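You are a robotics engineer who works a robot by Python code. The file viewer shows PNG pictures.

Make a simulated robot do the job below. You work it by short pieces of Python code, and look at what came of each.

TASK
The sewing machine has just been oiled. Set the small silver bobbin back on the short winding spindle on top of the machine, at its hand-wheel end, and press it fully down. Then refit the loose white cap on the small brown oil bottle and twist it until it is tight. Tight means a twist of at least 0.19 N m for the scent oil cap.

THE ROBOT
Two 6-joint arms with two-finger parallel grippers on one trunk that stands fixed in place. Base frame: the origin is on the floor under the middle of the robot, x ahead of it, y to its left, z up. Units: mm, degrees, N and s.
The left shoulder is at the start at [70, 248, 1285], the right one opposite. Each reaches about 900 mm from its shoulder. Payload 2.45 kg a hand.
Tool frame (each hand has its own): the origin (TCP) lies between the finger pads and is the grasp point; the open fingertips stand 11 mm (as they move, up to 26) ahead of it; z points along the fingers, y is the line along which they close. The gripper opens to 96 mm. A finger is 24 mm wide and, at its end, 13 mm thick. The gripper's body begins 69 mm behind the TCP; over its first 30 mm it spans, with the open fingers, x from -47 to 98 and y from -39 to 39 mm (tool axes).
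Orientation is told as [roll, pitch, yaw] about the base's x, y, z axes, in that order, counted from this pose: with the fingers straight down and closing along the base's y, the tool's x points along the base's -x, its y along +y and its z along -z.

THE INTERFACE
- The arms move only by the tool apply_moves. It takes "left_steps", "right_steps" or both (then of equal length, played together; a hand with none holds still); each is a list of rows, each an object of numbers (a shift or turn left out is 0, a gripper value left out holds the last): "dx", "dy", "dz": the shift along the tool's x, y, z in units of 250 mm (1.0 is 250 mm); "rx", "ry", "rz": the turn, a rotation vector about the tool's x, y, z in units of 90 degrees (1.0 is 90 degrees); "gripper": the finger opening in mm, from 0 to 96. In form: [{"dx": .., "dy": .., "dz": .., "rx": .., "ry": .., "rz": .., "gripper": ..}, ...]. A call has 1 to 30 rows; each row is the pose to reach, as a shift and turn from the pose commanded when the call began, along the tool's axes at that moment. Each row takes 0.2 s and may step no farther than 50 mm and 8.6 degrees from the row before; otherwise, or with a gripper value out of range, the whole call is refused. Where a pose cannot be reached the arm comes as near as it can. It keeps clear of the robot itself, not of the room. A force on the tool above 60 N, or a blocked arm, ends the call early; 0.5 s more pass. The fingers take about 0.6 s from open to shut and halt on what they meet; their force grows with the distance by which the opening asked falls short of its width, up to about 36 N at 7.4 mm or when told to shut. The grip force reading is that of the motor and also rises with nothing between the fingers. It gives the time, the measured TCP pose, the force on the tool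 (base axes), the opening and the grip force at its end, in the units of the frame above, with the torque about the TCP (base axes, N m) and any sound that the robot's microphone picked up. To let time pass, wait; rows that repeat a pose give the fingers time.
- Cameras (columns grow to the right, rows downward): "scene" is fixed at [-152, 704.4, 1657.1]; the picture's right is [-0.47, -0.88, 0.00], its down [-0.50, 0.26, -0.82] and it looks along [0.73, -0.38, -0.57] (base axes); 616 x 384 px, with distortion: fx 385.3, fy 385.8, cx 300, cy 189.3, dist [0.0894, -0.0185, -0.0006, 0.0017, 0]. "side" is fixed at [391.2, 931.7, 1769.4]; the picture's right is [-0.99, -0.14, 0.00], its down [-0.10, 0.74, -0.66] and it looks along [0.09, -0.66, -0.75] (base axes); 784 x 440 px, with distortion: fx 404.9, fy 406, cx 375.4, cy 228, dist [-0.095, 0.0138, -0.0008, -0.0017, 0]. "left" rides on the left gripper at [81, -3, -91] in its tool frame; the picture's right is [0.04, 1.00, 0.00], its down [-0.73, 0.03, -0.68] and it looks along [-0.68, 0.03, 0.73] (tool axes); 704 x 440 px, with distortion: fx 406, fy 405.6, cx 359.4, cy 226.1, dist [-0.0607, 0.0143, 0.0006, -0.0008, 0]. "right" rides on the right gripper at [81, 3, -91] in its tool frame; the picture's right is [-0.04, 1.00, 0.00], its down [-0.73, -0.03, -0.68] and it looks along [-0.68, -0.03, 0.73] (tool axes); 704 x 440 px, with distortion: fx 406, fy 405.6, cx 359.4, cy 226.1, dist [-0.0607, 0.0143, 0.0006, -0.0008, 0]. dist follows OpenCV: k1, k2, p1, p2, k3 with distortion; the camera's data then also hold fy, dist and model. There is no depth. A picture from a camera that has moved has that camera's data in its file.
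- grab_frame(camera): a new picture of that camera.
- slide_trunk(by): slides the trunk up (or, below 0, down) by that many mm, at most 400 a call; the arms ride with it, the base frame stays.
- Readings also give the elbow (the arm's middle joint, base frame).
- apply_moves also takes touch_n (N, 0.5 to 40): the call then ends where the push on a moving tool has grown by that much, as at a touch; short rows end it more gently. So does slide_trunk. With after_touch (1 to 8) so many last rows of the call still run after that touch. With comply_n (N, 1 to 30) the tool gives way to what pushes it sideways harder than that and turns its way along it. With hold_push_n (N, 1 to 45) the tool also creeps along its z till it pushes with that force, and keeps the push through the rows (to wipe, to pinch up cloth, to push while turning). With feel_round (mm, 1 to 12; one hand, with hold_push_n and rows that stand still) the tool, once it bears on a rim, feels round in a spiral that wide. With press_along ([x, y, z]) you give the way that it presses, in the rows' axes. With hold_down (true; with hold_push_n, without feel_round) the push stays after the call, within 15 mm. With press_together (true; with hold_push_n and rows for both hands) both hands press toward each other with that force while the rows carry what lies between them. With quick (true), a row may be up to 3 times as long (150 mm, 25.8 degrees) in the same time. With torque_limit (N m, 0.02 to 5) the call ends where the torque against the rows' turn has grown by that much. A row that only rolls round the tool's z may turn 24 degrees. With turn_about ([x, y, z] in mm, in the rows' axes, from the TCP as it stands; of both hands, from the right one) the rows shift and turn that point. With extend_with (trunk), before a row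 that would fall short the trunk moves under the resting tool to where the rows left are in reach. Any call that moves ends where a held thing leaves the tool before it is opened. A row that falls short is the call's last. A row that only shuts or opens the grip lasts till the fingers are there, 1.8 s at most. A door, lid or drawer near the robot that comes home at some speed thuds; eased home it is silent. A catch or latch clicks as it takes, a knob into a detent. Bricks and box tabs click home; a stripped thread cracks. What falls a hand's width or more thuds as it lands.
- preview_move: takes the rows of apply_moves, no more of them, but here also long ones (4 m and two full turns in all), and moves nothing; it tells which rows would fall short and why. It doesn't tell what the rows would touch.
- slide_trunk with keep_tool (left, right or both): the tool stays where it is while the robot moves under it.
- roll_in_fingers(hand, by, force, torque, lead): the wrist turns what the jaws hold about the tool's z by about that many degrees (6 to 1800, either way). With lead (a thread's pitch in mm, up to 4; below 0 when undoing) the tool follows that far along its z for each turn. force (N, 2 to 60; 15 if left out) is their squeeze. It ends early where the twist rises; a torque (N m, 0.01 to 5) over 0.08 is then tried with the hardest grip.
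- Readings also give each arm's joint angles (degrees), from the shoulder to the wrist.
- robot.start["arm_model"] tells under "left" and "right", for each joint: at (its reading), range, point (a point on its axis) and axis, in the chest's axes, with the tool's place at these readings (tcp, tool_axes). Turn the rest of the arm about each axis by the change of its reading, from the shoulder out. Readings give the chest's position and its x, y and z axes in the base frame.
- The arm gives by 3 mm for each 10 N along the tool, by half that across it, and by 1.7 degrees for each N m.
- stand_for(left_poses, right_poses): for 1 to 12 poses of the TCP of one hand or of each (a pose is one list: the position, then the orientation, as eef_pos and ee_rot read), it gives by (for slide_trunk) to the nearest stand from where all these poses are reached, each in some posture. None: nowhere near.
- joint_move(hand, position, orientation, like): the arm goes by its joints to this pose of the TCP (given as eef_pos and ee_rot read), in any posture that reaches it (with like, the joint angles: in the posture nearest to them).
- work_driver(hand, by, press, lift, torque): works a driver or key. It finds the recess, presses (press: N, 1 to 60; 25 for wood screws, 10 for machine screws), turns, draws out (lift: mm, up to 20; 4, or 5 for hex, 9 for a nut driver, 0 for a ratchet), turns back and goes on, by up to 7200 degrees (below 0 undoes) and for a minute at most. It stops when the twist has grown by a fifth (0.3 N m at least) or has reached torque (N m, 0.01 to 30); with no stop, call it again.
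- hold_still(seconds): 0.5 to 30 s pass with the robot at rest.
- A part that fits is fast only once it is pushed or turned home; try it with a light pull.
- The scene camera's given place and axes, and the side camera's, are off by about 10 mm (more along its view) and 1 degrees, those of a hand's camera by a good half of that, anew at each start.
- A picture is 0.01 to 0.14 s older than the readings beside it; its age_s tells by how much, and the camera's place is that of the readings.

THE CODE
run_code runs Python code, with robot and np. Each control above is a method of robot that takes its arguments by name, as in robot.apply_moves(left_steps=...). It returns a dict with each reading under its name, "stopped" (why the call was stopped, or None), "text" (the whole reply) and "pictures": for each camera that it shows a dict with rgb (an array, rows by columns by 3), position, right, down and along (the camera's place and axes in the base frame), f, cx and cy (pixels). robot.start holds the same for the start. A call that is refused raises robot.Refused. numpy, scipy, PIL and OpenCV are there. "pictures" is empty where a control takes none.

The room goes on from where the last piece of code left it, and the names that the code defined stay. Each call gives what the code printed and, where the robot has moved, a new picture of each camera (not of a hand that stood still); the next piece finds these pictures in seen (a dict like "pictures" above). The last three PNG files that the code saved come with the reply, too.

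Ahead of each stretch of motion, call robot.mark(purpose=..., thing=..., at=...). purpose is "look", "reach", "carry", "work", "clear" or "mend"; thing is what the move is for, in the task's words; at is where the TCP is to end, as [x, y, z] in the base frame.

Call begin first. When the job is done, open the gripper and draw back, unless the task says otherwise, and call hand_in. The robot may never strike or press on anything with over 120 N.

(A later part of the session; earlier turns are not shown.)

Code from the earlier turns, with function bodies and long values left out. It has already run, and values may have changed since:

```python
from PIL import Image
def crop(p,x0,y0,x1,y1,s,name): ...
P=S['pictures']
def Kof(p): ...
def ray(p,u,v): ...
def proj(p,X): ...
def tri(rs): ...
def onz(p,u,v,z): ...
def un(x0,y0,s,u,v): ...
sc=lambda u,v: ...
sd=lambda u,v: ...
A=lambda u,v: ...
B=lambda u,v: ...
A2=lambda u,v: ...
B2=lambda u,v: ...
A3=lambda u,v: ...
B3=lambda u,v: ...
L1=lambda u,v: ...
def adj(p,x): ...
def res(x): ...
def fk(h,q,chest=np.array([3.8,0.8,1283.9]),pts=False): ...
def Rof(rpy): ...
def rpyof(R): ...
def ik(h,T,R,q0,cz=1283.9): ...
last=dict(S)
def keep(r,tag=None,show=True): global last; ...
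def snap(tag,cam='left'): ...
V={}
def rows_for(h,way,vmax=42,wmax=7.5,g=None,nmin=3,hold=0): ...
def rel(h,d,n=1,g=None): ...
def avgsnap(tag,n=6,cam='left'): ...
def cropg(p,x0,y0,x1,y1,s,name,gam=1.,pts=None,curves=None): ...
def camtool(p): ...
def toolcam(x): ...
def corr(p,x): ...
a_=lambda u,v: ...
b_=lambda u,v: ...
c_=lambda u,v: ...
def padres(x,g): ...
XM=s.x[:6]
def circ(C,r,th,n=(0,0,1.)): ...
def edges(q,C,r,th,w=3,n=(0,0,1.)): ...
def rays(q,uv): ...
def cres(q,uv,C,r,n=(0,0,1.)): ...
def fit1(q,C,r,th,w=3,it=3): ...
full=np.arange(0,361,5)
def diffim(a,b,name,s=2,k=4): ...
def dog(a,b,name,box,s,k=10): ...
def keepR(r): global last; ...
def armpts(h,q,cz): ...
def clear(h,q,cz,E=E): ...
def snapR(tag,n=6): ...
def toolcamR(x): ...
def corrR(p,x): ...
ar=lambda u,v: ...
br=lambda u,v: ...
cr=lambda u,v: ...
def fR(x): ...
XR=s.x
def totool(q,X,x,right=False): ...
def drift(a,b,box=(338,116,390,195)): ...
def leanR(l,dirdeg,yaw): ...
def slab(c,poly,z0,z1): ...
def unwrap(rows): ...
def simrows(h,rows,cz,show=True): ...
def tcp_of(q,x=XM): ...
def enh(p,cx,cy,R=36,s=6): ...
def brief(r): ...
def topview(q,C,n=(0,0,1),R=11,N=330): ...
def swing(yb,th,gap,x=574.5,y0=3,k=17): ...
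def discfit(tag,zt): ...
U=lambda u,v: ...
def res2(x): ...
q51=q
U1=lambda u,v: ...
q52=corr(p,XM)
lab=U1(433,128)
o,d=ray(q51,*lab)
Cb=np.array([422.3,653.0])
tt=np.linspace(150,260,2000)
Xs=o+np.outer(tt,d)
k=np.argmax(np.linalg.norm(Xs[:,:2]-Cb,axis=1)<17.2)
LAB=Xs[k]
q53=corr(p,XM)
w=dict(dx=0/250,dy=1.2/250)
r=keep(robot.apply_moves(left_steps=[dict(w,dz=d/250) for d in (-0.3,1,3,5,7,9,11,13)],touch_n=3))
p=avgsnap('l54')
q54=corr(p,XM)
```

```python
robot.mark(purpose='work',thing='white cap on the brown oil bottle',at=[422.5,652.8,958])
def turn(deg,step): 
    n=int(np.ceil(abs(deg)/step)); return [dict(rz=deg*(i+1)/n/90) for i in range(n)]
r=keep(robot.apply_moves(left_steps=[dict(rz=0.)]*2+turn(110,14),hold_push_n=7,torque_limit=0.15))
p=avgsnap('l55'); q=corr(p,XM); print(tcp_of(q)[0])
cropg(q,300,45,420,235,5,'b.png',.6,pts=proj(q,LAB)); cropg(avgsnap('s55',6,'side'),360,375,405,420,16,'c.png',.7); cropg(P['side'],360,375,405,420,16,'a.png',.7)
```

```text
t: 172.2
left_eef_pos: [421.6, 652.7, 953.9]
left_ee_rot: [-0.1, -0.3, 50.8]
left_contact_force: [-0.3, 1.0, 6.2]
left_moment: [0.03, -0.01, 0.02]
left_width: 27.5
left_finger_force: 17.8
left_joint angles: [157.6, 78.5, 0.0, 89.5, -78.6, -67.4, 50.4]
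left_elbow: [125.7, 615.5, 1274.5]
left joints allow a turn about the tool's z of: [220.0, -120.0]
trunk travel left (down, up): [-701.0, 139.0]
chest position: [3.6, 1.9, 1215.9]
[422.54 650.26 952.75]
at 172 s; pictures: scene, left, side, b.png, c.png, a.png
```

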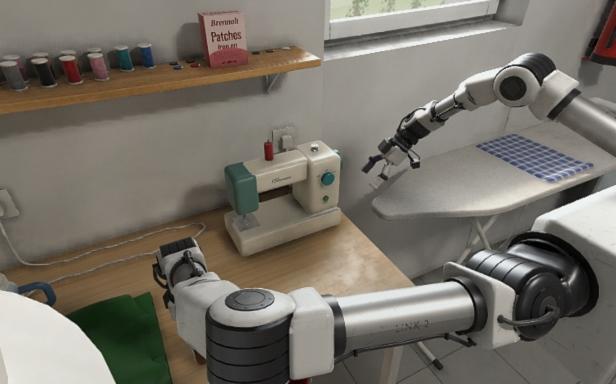

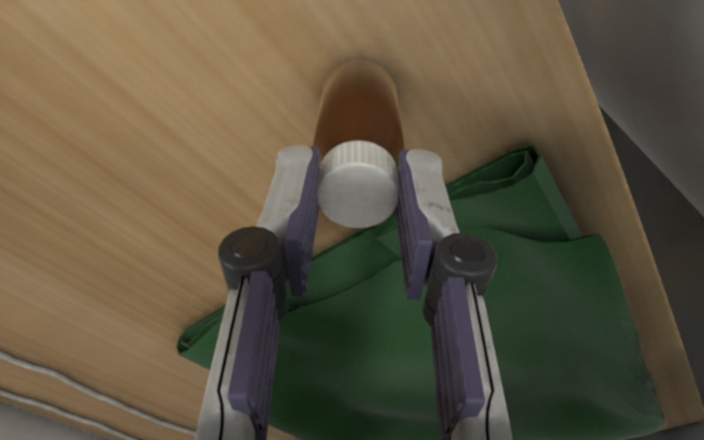

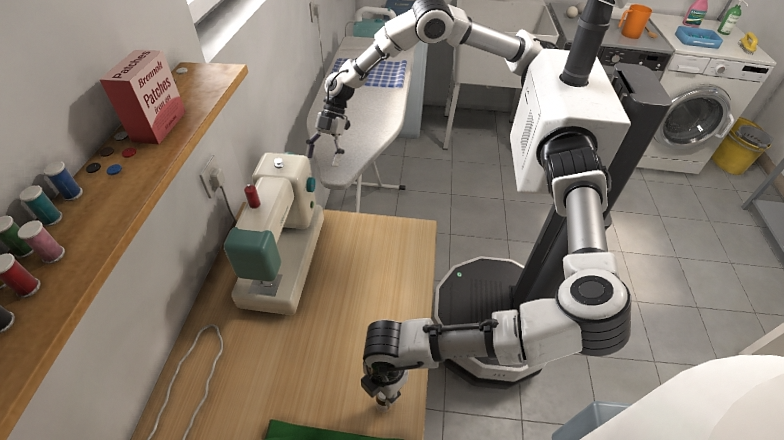

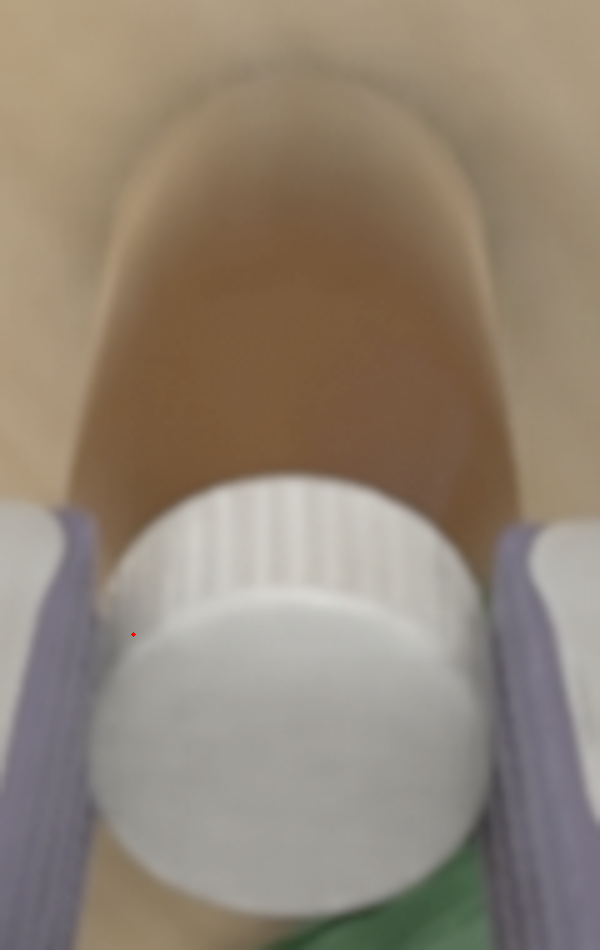

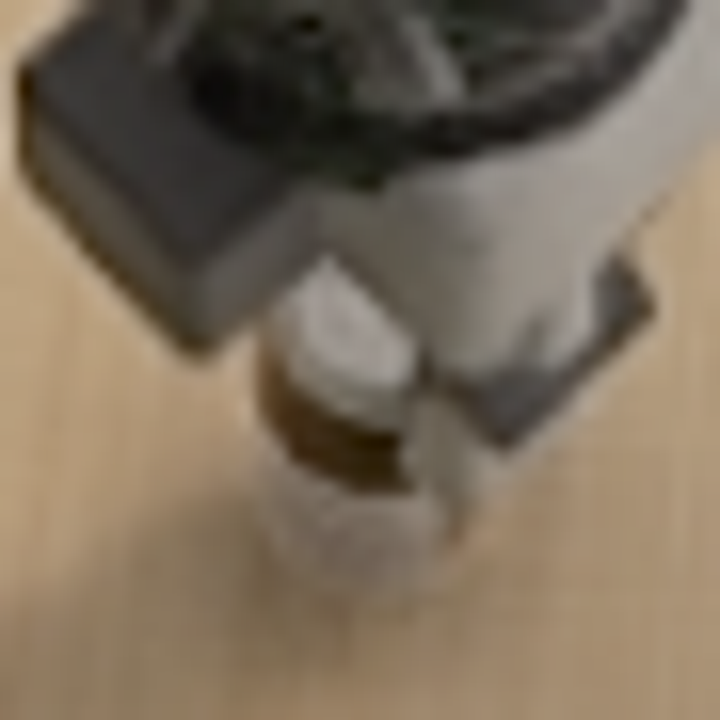

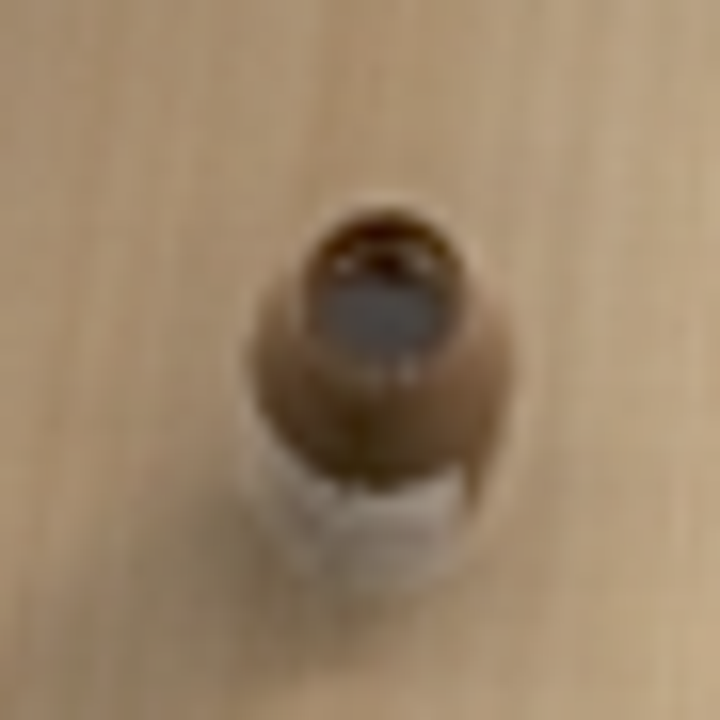

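```python
rows=[dict(w,gripper=19) for w in turn(200,12)]
r=keep(robot.apply_moves(left_steps=rows,hold_push_n=14,torque_limit=0.08))
p=avgsnap('l56'); q=corr(p,XM); print(tcp_of(q)[0])
cropg(q,300,45,420,235,5,'b.png',.6,pts=proj(q,LAB)); cropg(avgsnap('s56',6,'side'),360,375,405,420,16,'c.png',.7)
```

```text
t: 175.9
left_eef_pos: [423.2, 653.3, 951.7]
left_ee_rot: [-0.1, 0.0, -122.5]
left_contact_force: [-0.3, -0.1, 2.4]
left_moment: [0.03, 0.01, 0.01]
left_width: 27.5
left_finger_force: 34.6
left_joint angles: [156.1, 77.3, 0.0, 89.1, -77.0, -66.3, -123.4]
left_elbow: [130.7, 614.3, 1279.4]
left joints allow a turn about the tool's z of: [40.0, -290.0]
trunk travel left (down, up): [-701.0, 139.0]
chest position: [5.0, 2.5, 1216.6]
stopped in row 17 (left hand): the torque grew by the amount asked; the commanded pose is now the measured one
[423.61 653.08 951.65]
at 176 s; pictures: scene, left, side, b.png, c.png
```

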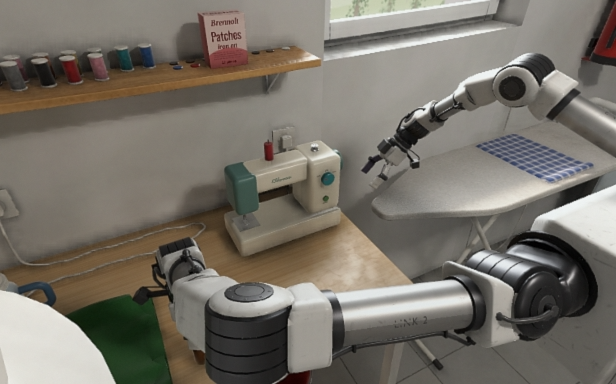

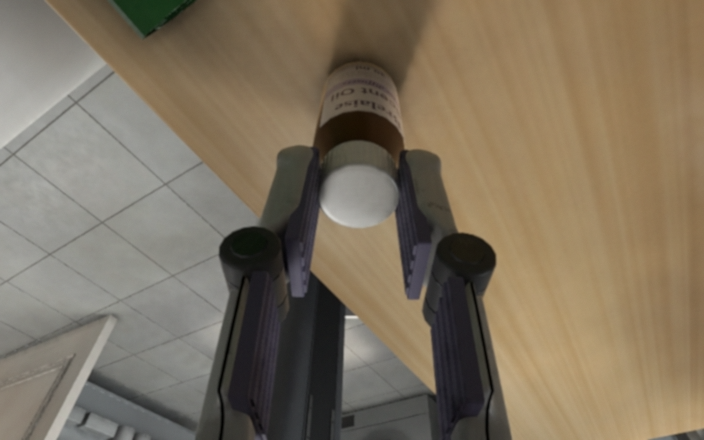

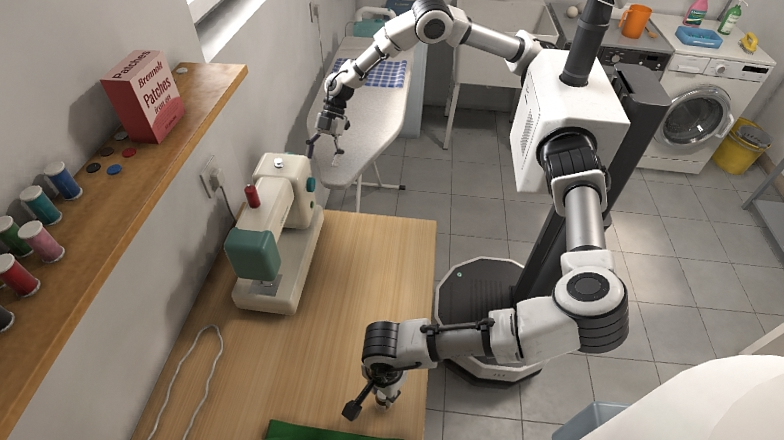

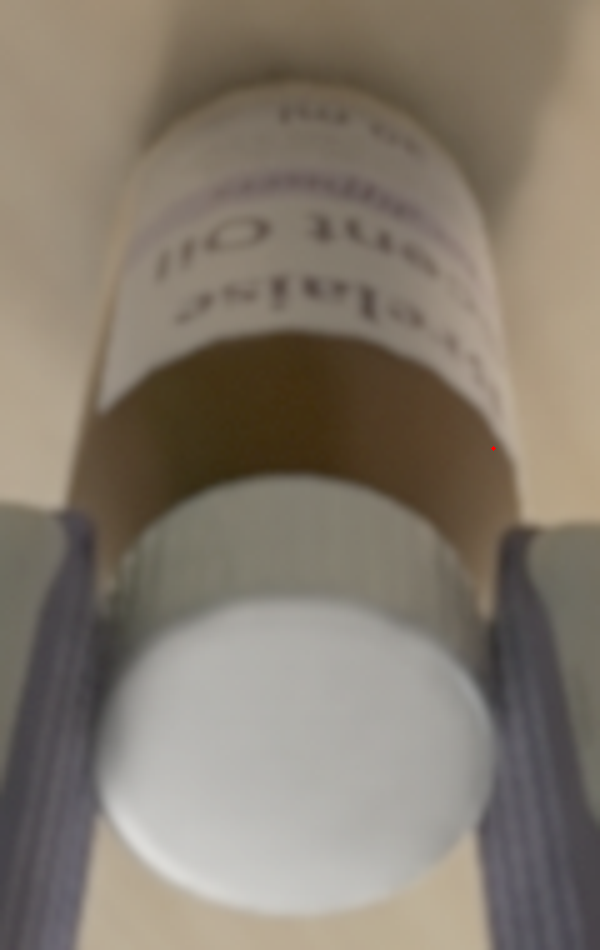

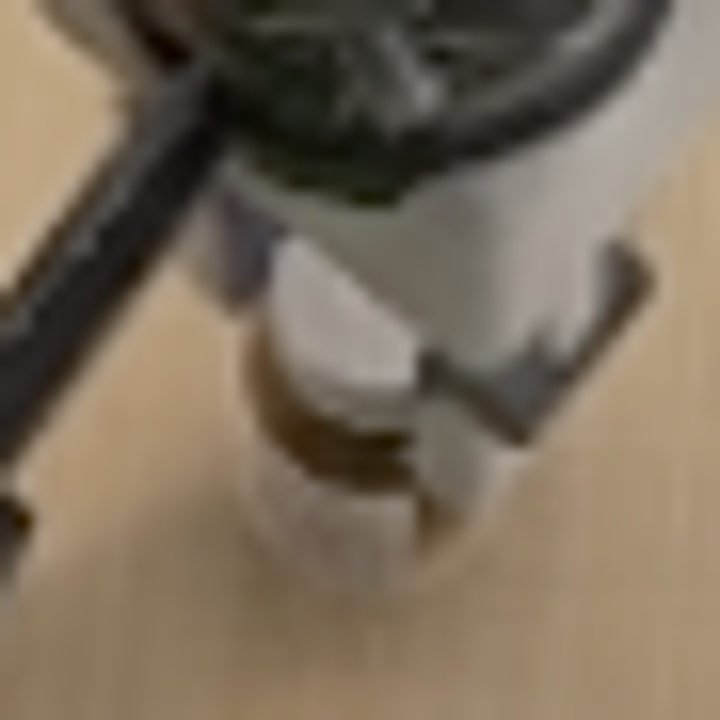

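```python
CZ=last['chest position'][2]
T=np.array(last['left_eef_pos']); HOME=T.copy()
print(last['right_eef_pos'],last['right_ee_rot'],last['right_joint angles'])
rl=rows_for('left',[(T+[3,-8,35],[0,0,-120]),([510,380,1060],[0,0,-95]),([580,120,1075],[0,0,-70])],vmax=32,wmax=7)
rr=rows_for('right',[([620,20,1015],[0,-60,82]),([580,55,1010],[0,-80,90])],vmax=30,wmax=6,nmin=len(rl)-4,g=62); rr+= [dict(rr[-1])]*(len(rl)-len(rr))
a=simrows('right',rr,CZ); b=simrows('left',rl,CZ)
print([round(min(np.linalg.norm(c1-c2)-r1-r2 for c1,r1 in pa for c2,r2 in pb)) for pa,pb in zip(a,b)])
print(robot.preview_move(left_steps=rl,right_steps=rr)['text'])
print(robot.preview_move(right_steps=rows_for('right',[([580,55,1010],[0,-80,90]),([580,114,1010],[0,-80,90])]))['text'])
```

```text
[690.0, 15.9, 1005.2] [-0.1, -38.1, 72.2] [118.6, -16.1, 0.0, 71.6, -114.2, 43.1, 74.1]
[ 687.   16. 1006.] [ 117.  -16.    0.   70. -114.   44.   74.] 0.0 98 134 52
[ 681.   16. 1007.] [ 118.  -16.    0.   73. -111.   44.   70.] 0.0 99 135 52
[ 672.   16. 1009.] [ 119.  -15.    0.   75. -106.   46.   64.] 0.0 101 137 53
[ 664.   16. 1010.] [ 119.  -15.    0.   78. -102.   47.   59.] 0.0 102 138 54
[ 655.   17. 1012.] [120. -14.   0.  80. -99.  49.  54.] 0.0 98 140 58
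[ 647.   17. 1013.] [120. -14.   0.  82. -96.  51.  50.] 0.0 94 141 61
[ 640.   18. 1014.] [120. -14.   0.  84. -94.  53.  46.] 0.0 90 141 59
[ 633.   18. 1014.] [119. -13.   0.  85. -91.  55.  43.] 0.0 86 142 58
[ 626.   19. 1015.] [119. -13.   0.  86. -90.  58.  40.] 0.0 81 142 58
[ 620.   20. 1015.] [119. -12.   0.  87. -88.  60.  37.] 0.0 76 143 58
[ 614.   22. 1015.] [118. -12.   0.  88. -87.  63.  35.] 0.0 71 142 58
[ 608.   24. 1015.] [117. -12.   0.  88. -86.  65.  33.] 0.0 66 142 58
[ 603.   28. 1014.] [116. -12.   0.  88. -85.  68.  31.] 0.0 62 141 58
[ 597.   32. 1014.] [115. -12.   0.  88. -84.  70.  29.] 0.0 57 140 58
[ 592.   37. 1013.] [114. -12.   0.  88. -83.  73.  28.] 0.0 52 139 59
[ 588.   43. 1012.] [113. -12.   0.  87. -83.  75.  27.] 0.0 47 138 60
[ 584.   49. 1011.] [112. -13.   0.  86. -82.  78.  26.] 0.0 42 136 61
[ 581.   53. 1010.] [111. -13.   0.  86. -81.  79.  25.] 0.0 39 135 63
[ 580.   55. 1010.] [110. -13.   0.  86. -81.  80.  25.] 0.0 38 133 63
[ 580.   55. 1010.] [110. -13.   0.  86. -81.  80.  25.] 0.0 38 133 63
[ 580.   55. 1010.] [110. -13.   0.  86. -81.  80.  25.] 0.0 38 133 63
[ 580.   55. 1010.] [110. -13.   0.  86. -81.  80.  25.] 0.0 38 133 63
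[ 580.   55. 1010.] [110. -13.   0.  86. -81.  80.  25.] 0.0 38 133 63
[424. 652. 960.] [ 154.   75.    0.   88.  -74.  -65. -124.] 0.0 640 75 252
[425. 648. 981.] [ 158.   75.    0.   89.  -75.  -68. -122.] 0.0 641 96 248
[429. 638. 996.] [ 159.   74.    0.   90.  -74.  -69. -118.] 0.0 634 111 239
[ 434.  622. 1007.] [ 159.   71.    0.   93.  -72.  -69. -113.] 0.0 621 122 226
[ 441.  601. 1018.] [ 158.   68.    0.   95.  -70.  -67. -108.] 0.0 604 133 209
[ 450.  575. 1027.] [ 157.   63.    0.   98.  -66.  -64. -103.] 0.0 582 142 189
[ 459.  547. 1035.] [155.  58.   0. 100. -63. -60. -99.] 0.0 557 150 170
[ 468.  516. 1041.] [153.  52.   0. 102. -58. -56. -94.] 0.0 529 156 152
[ 478.  485. 1047.] [151.  46.   0. 104. -53. -52. -91.] 0.0 501 162 137
[ 488.  453. 1052.] [149.  39.   0. 106. -47. -48. -88.] 0.0 472 167 127
[ 498.  422. 1056.] [148.  33.   0. 106. -41. -45. -86.] 0.0 445 171 117
[ 506.  392. 1059.] [146.  27.   0. 107. -34. -42. -85.] 0.0 419 174 109
[ 514.  365. 1061.] [145.  22.   0. 107. -28. -40. -84.] 0.0 394 176 101
[ 522.  338. 1064.] [144.  16.   0. 106. -21. -39. -84.] 0.0 371 179 93
[ 530.  311. 1066.] [144.  11.   0. 105. -14. -39. -84.] 0.0 347 181 86
[ 537.  284. 1068.] [143.   6.   0. 104.  -8. -39. -83.] 0.0 324 183 78
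[ 544.  257. 1070.] [142.   1.   0. 103.  -2. -40. -83.] 0.0 302 185 71
[ 552.  230. 1072.] [142.  -3.   0. 101.   4. -41. -81.] 0.0 280 187 64
[ 559.  202. 1073.] [141.  -8.   0.  99.   9. -43. -79.] 0.0 260 188 57
[ 566.  175. 1074.] [140. -12.   0.  96.  13. -44. -77.] 0.0 240 189 50
[ 573.  147. 1075.] [140. -15.   0.  93.  16. -47. -74.] 0.0 221 190 43
[ 578.  128. 1075.] [139. -18.   0.  91.  18. -48. -71.] 0.0 210 190 38
[ 580.  120. 1075.] [139. -19.   0.  90.  19. -49. -70.] 0.0 205 190 36
[474, 476, 476, 475, 473, 469, 464, 439, 406, 373, 342, 309, 278, 247, 217, 187, 158, 132, 108, 81, 55, 41, 37]
left hand would fall short: row 21, 22, 23 (row 21: the arm would meet the robot's body; short by 4.0 mm and 0.0 degrees; the last pose is in reach with the trunk moved by -200.0 mm; with extend_with the robot looks for a place from which the rows are in reach)
every row is in reach
at 176 s; pictures: scene, side
```

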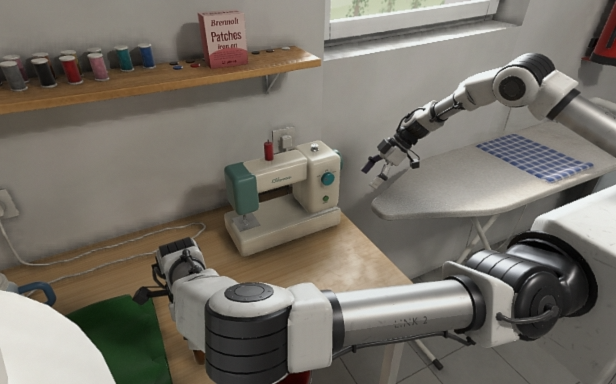

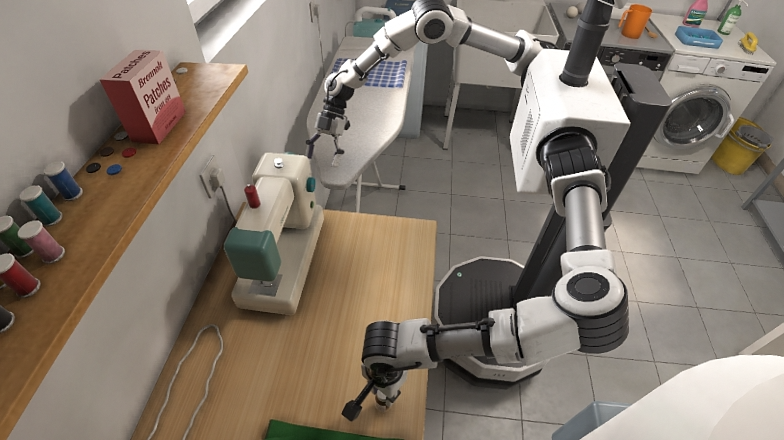

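```python
for x,y,z in ((600,150,1075),(600,142,1060),(595,155,1065),(605,138,1060)):
    a=robot.preview_move(left_steps=rows_for('left',[(T+[3,-8,35],[0,0,-120]),([520,380,z-10],[0,0,-95]),([x,y-4,z],[0,0,-70])]))['text']
    b=robot.preview_move(right_steps=rows_for('right',[([x,y-70,z-63],[0,-80,90]),([x,y-5,z-65],[0,-80,90])]))['text']
    print((x,y,z),'\n L',a,'\n R',b)
```

```text
(600, 150, 1075) 
 L every row is in reach 
 R every row is in reach
(600, 142, 1060) 
 L every row is in reach 
 R every row is in reach
(595, 155, 1065) 
 L every row is in reach 
 R every row is in reach
(605, 138, 1060) 
 L every row is in reach 
 R every row is in reach
at 176 s; pictures: scene, side
```

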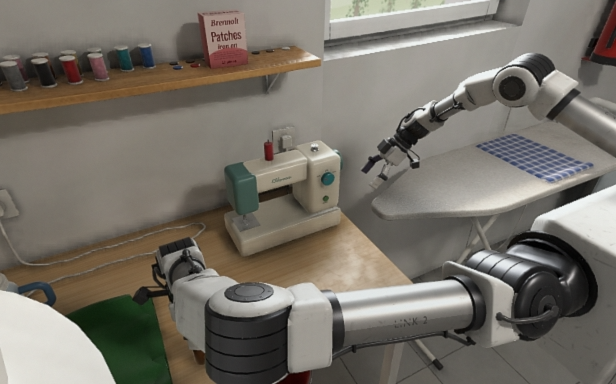

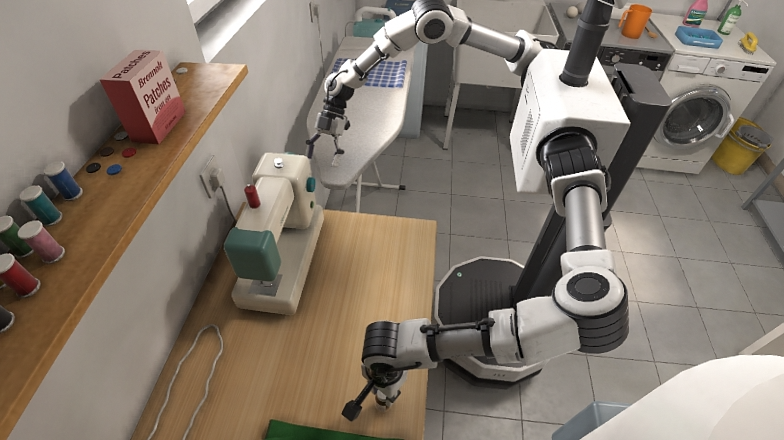

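```python
robot.mark(purpose='carry',thing='small brown oil bottle',at=[596,150,1072])
r=keep(robot.apply_moves(left_steps=[dict(dz=-3/250),dict(dz=-9/250)]),show=False); brief(r)
p=avgsnap('l57'); cc,W=drift(V['l56'],p,(335,70,385,115)); print(cc,np.round(W,3).tolist())
sh=W@np.array([25,22,1])-[25,22]; print('label shift px',sh)
if np.linalg.norm(sh)<3 and not r['stopped']:
    T1=np.array(r['left_eef_pos'])
    rl=rows_for('left',[(T1+[4,-14,28],[0,0,-120]),([520,380,1060],[0,0,-95]),([596,150,1072],[0,0,-70])],vmax=32,wmax=7)
    rr=rows_for('right',[([630,25,1015],[0,-60,82]),([596,85,1016],[0,-80,90])],vmax=30,wmax=6,nmin=len(rl)-3,g=58); rr+= [dict(rr[-1])]*(len(rl)-len(rr))
    pv=robot.preview_move(left_steps=rl,right_steps=rr)['text']; print(pv)
    if 'every row' in pv:
        r=keep(robot.apply_moves(left_steps=rl,right_steps=rr),show=False); brief(r); print(r['right_eef_pos'],r['right_ee_rot'])
snapR('r58'); avgsnap('l58')
qr=corrR(V['r58'],XR); TL=np.array(last['left_eef_pos'])
cropg(qr,260,80,460,380,3,'b.png',.6,curves=[proj(qr,circ(TL-[0,0,h],17,full)) for h in (92.5,45)])
```

```text
176.8 [422.3, 653.5, 959.5] [0.0, 0.1, -122.5] F [0.2, -0.1, -0.8] None M [0.04, 0.02, 0.02] 27.5 34.4 None None
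0.9775257038092799 [[0.9940000176429749, -0.013000000268220901, 0.515999972820282], [-0.0010000000474974513, 0.9959999918937683, -0.017000000923871994]]
label shift px [ 0.08 -0.13]
every row is in reach
181.8 [597.2, 149.4, 1071.7] [-0.3, -0.1, -69.9] F [-0.4, 0.0, -1.3] None M [0.02, 0.01, -0.01] 27.5 34.3 None None
[596.3, 85.1, 1015.6] [0.4, -80.3, 89.6]
at 182 s; pictures: scene, right, left, side, b.png
```

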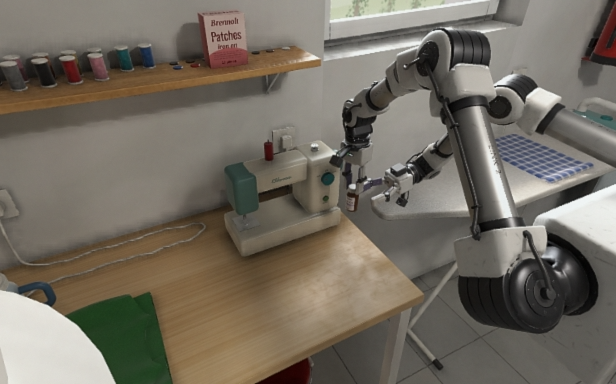

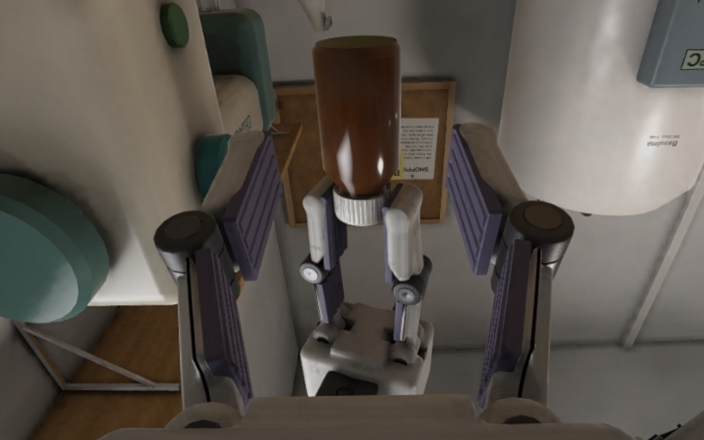

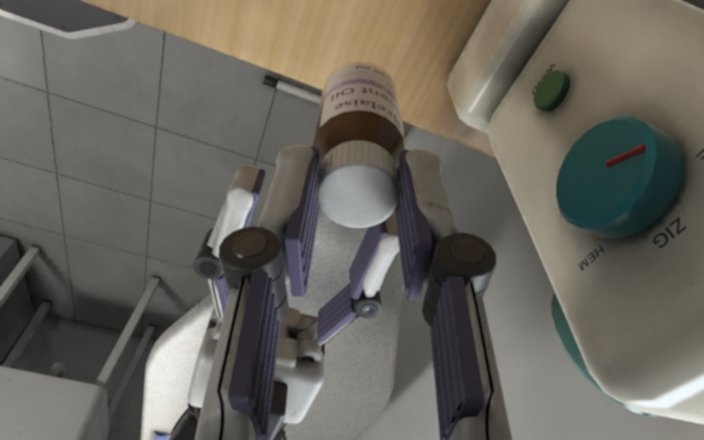

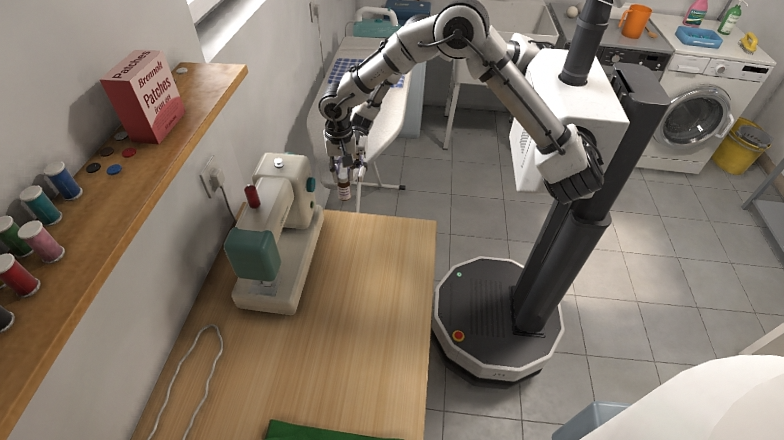

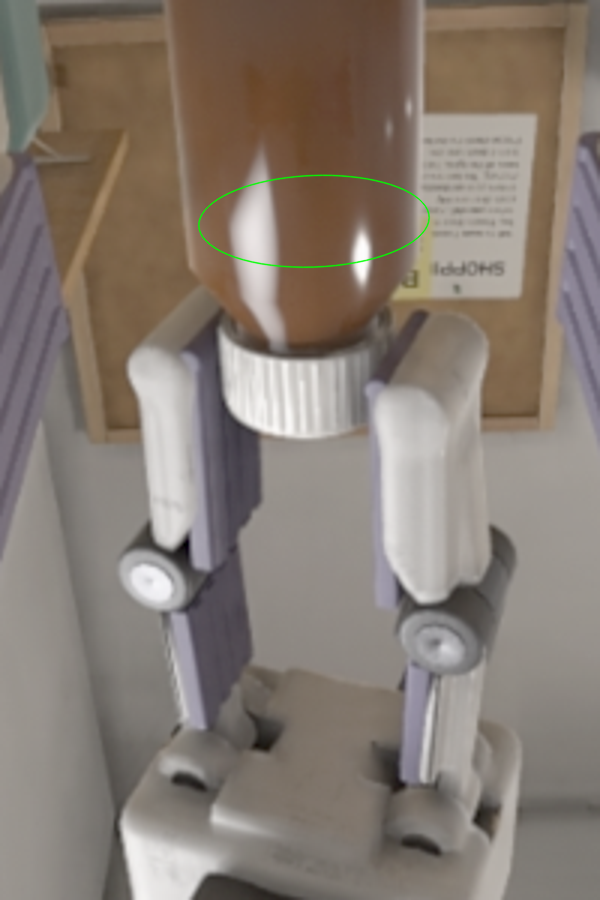

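```python
o,d=ray(qr,359.2,100); Xb=o+d*(149.5-o[1])/d[1]; bt=totool(qr,Xb,XR,True); print(Xb,bt)
bt=totool(qr,[Xb[0],149.5,1005],XR,True); print(bt)
robot.mark(purpose='reach',thing='small brown oil bottle',at=[float(Xb[0]),141.6,1006.4])
dz=bt[2]-8
rows=[dict(dx=bt[0]*min(1,2*k)/250,dy=bt[1]*min(1,2*k)/250,dz=dz*k/250,gripper=50) for k in (.15,.45,.75,.93,1)]
pv=robot.preview_move(right_steps=rows)['text']; print(pv)
if 'every row' in pv:
    r=keepR(robot.apply_moves(right_steps=rows)); print(r['left_contact_force'],r['left_moment'])
snapR('r59')
```

```text
[ 598.42  149.5  1003.49] [ 0.16 -1.06 66.29]
[-1.33 -1.06 66.04]
every row is in reach
t: 183.3
right_eef_pos: [596.7, 144.0, 1007.3]
right_ee_rot: [0.7, -80.3, 89.2]
right_contact_force: [-0.7, -0.3, 0.1]
right_moment: [0.03, -0.05, 0.0]
right_width: 49.6
right_finger_force: 0.0
right_joint angles: [108.1, -22.9, 0.0, 76.0, -73.0, 76.3, 31.8]
right_elbow: [407.5, -102.5, 1295.3]
right joints allow a turn about the tool's z of: [140.0, -200.0]
trunk travel left (down, up): [-701.0, 139.0]
chest position: [6.8, 0.1, 1217.0]
[0.2, -0.1, 0.0] [0.0, 0.04, 0.0]
at 183 s; pictures: scene, right, side
```

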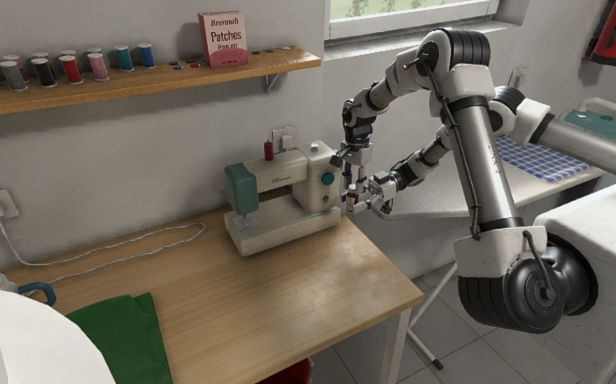

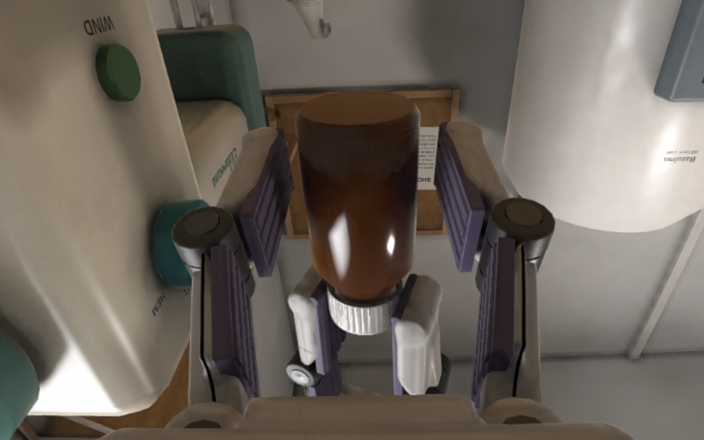

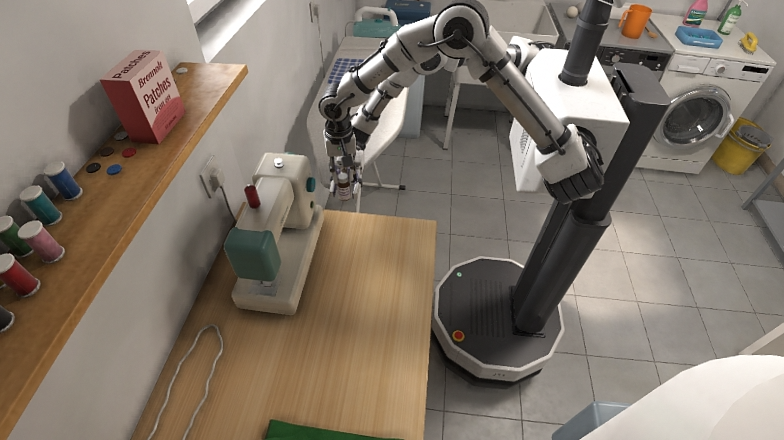

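```python
w=dict(dy=-1/250,dz=-1/250)
r=robot.apply_moves(right_steps=[dict(w,gripper=40),dict(w,gripper=26),dict(w)]); keep(r,show=False)
def both(r): print(r['t'],'L',r['left_eef_pos'],r['left_ee_rot'],r['left_contact_force'],r['left_moment'],r['left_width'],'| R',r['right_ee_rot'],r['right_contact_force'],r['right_moment'],r['right_width'],r['right_finger_force'],r.get('heard'),r['stopped'])
both(r); snapR('r60'); avgsnap('l60')
robot.mark(purpose='work',thing='white cap on the brown oil bottle',at=[float(v) for v in r['left_eef_pos']])
if r['right_finger_force']>20 and np.linalg.norm(r['left_contact_force'])<12:
    r=keep(robot.apply_moves(left_steps=turn(60,2.5),torque_limit=0.25),show=False); both(r)
snapR('r61'); avgsnap('l61')
Image.fromarray(np.hstack([np.array(Image.fromarray(V[k]['rgb'][50:240,300:420]).resize((600,950),Image.BICUBIC)) for k in('l60','l61')])).save('a.png')
Image.fromarray(np.hstack([np.array(Image.fromarray(V[k]['rgb'][80:350,280:450]).resize((680,1080),Image.BICUBIC)) for k in('r60','r61')])).save('b.png')
```

```text
184.2 L [597.2, 149.4, 1071.3] [0.2, 0.0, -69.8] [-0.2, -2.4, -0.8] [-0.15, 0.0, 0.02] 27.5 | R [0.9, -80.1, 89.2] [0.3, 2.6, 0.0] [-0.02, -0.04, 0.0] 34.1 35.5 None None
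186.7 L [595.8, 148.8, 1070.7] [0.1, -0.3, -80.0] [1.2, -1.0, -1.0] [-0.04, 0.0, 0.01] 27.5 | R [0.3, -80.1, 89.6] [-1.3, -0.2, -0.3] [0.04, -0.04, 0.05] 34.1 35.5 None stopped in row 5 (left hand): the torque grew by the amount asked; the commanded pose is now the measured one
at 187 s; pictures: scene, right, left, side, a.png, b.png
```

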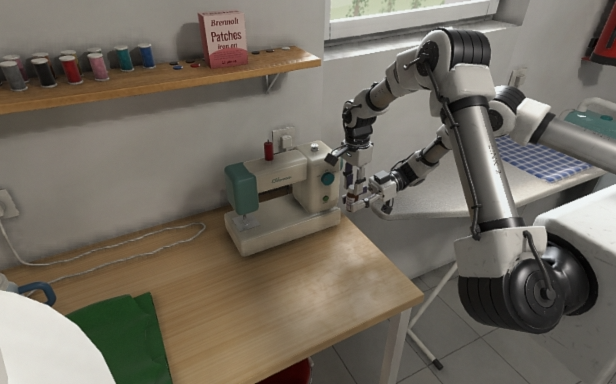

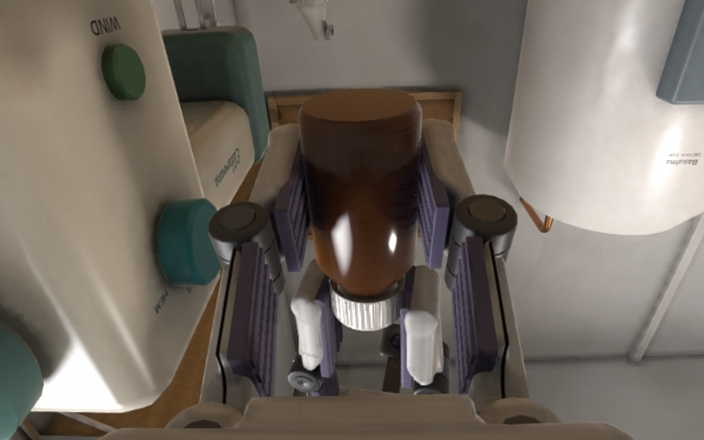

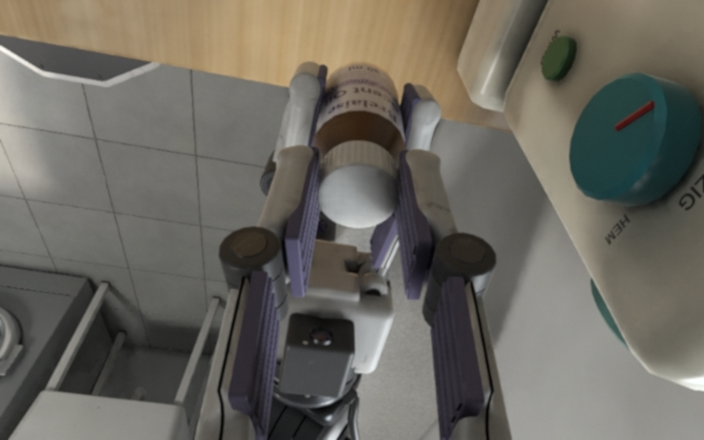

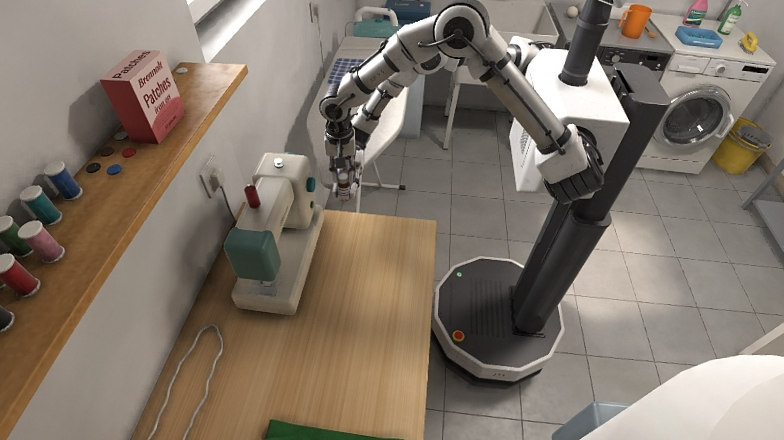

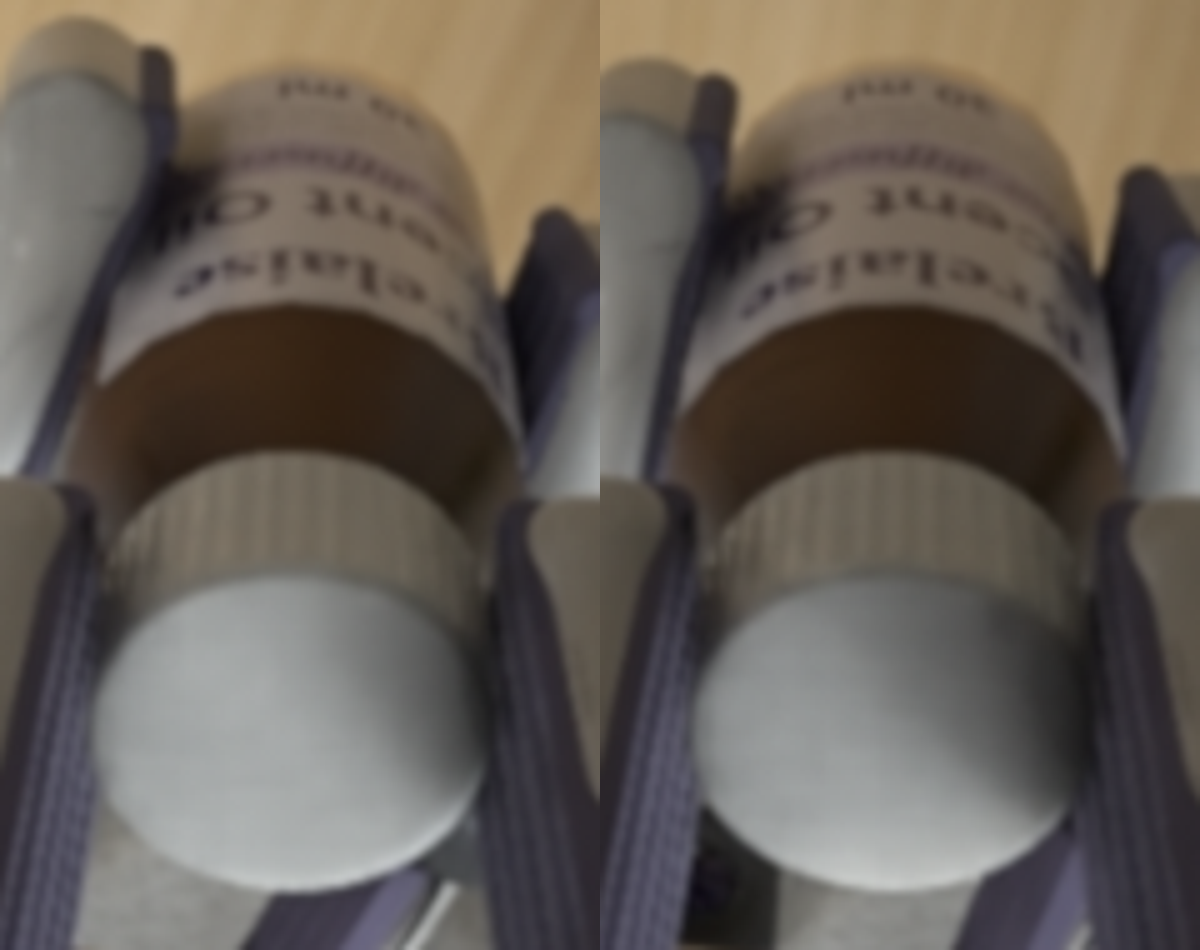

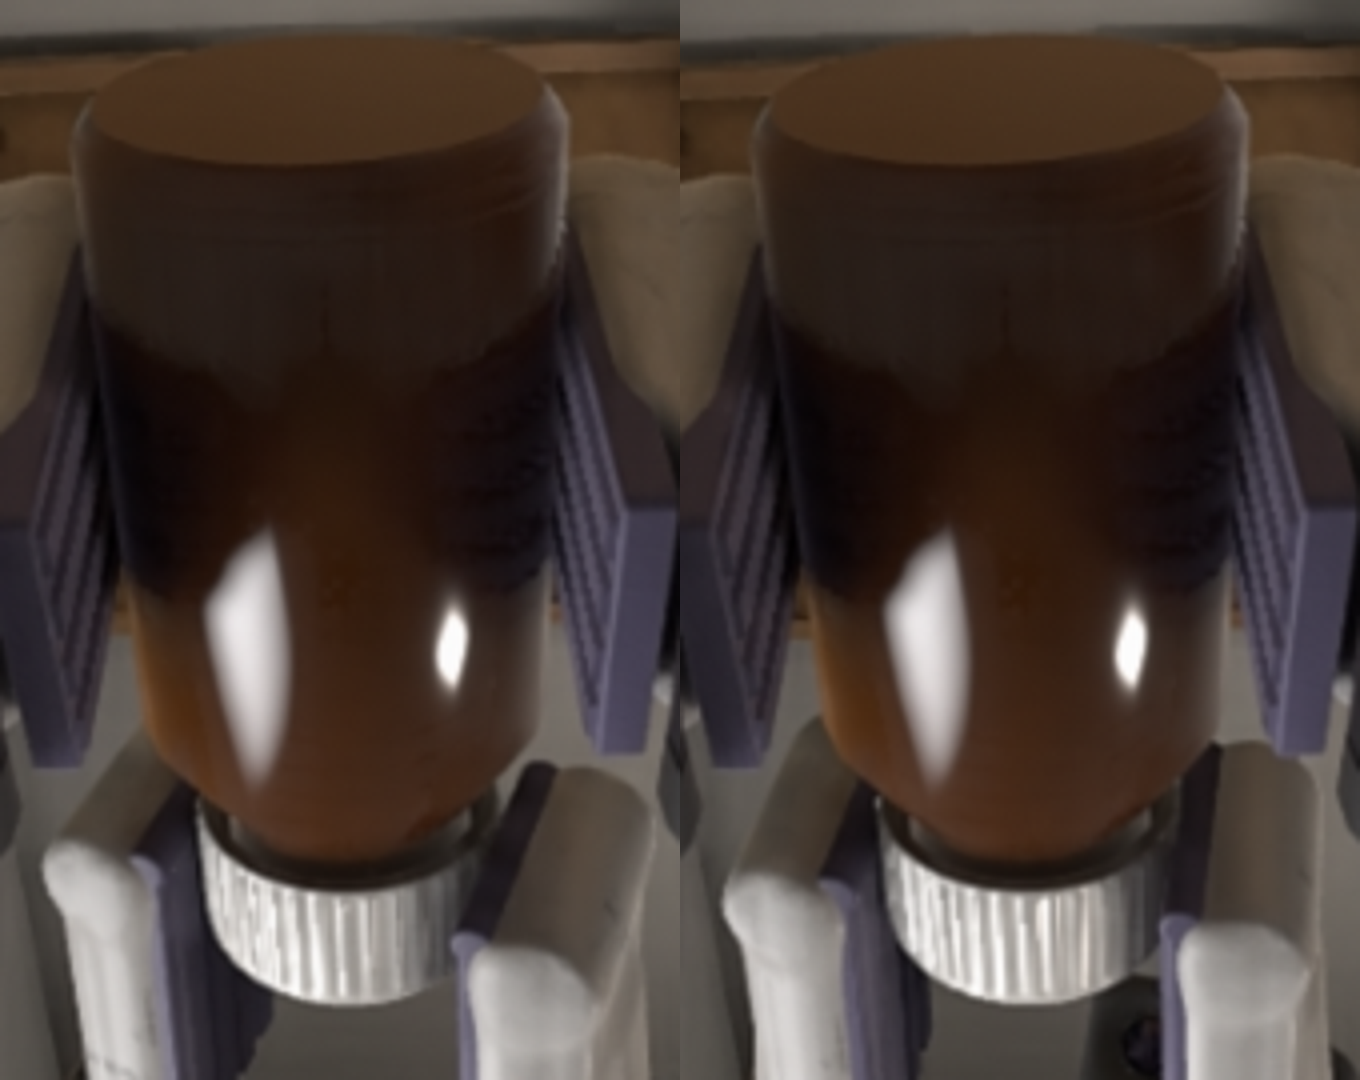

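```python
r=keep(robot.apply_moves(left_steps=[dict(rz=1/90),dict(rz=2/90),dict(rz=2/90)],torque_limit=0.36),show=False); both(r)
r=keep(robot.hold_still(seconds=0.5),show=False); both(r)
avgsnap('l62'); cc,W=drift(V['l61'],V['l62'],(340,85,380,112)); print(cc,W@np.array([20,13,1])-[20,13])
```

```text
187.4 L [595.6, 149.4, 1071.2] [0.0, -0.2, -81.5] [0.7, 0.6, -1.2] [-0.01, -0.01, 0.28] 27.5 | R [-0.1, -79.9, 89.3] [-0.6, -0.4, 1.0] [0.05, -0.02, -0.27] 34.1 35.6 None None
187.9 L [595.8, 149.7, 1071.2] [0.2, -0.4, -81.7] [0.9, 1.4, 0.0] [0.01, -0.02, 0.26] 27.5 | R [0.0, -79.9, 89.2] [-1.3, -0.8, 0.7] [0.07, -0.04, -0.26] 34.1 35.5 None None
0.9697936256968289 [-0.8 -0. ]
at 188 s; pictures: scene, side
```

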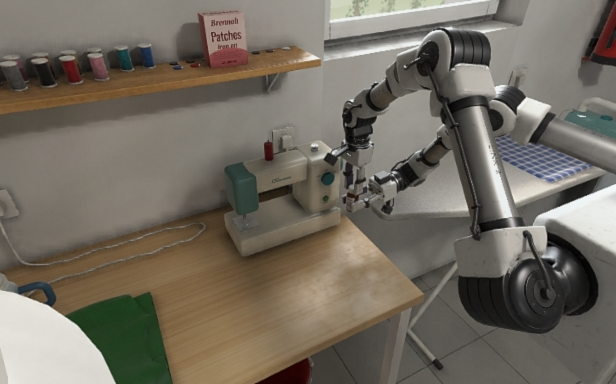

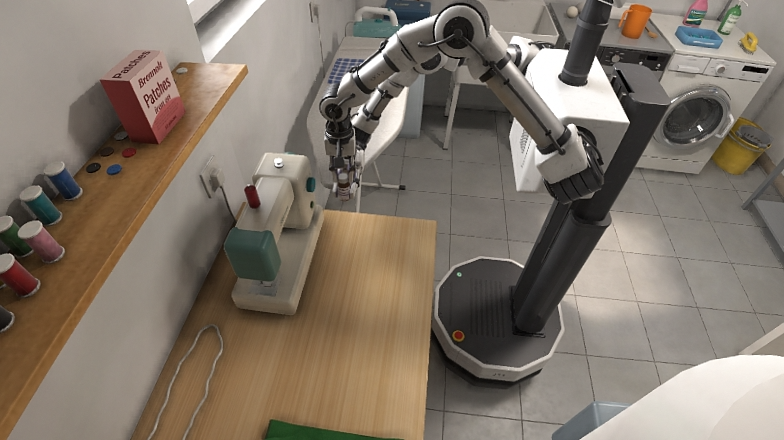

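```python
robot.mark(purpose='carry',thing='small brown oil bottle',at=[422.8,653,951.7])
rl=rows_for('left',[([520,385,1050],[0,0,-97]),([428,638,990],[0,0,-110]),([422.8,653,961],[0,0,-111])],vmax=32,wmax=7)
rr=rows_for('right',[([590,70,1022],[0,-78,89]),([560,-50,1075],[0,-60,85])],vmax=28,wmax=6,g=70)
rl=[dict(dx=0.)]*2+rl; rr=[dict(gripper=58)]*2+rr; rr+=[dict(rr[-1])]*(len(rl)-len(rr))
for w in rr[2:5]: w['gripper']=58.
pv=robot.preview_move(left_steps=rl,right_steps=rr)['text']; print(pv,len(rl))
if 'every row' in pv:
    r=keep(robot.apply_moves(left_steps=rl,right_steps=rr),show=False); both(r)
    if not r['stopped']:
        r=keep(robot.apply_moves(left_steps=[dict(dz=d/250) for d in (3,6,8,10,12,14,16)],touch_n=2.5),show=False); brief(r)
```

```text
every row is in reach 22
193.4 L [430.6, 655.9, 961.0] [-0.2, 0.0, -111.5] [0.1, 0.3, -0.5] [0.03, -0.01, 0.03] 27.5 | R [0.6, -60.1, 84.9] [-0.6, 0.5, 0.7] [-0.01, -0.01, 0.01] 69.9 0.0 None None
195.1 [431.0, 654.6, 950.6] [-0.3, 0.0, -111.5] F [-0.4, -0.2, -0.7] None M [0.04, -0.01, 0.0] 27.5 35.1 None stopped in row 6 (left hand): the force on the tool changed by as much as was asked; the commanded pose now lies on the row's line, as far along as the tool got
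at 195 s; pictures: scene, right, left, side
```

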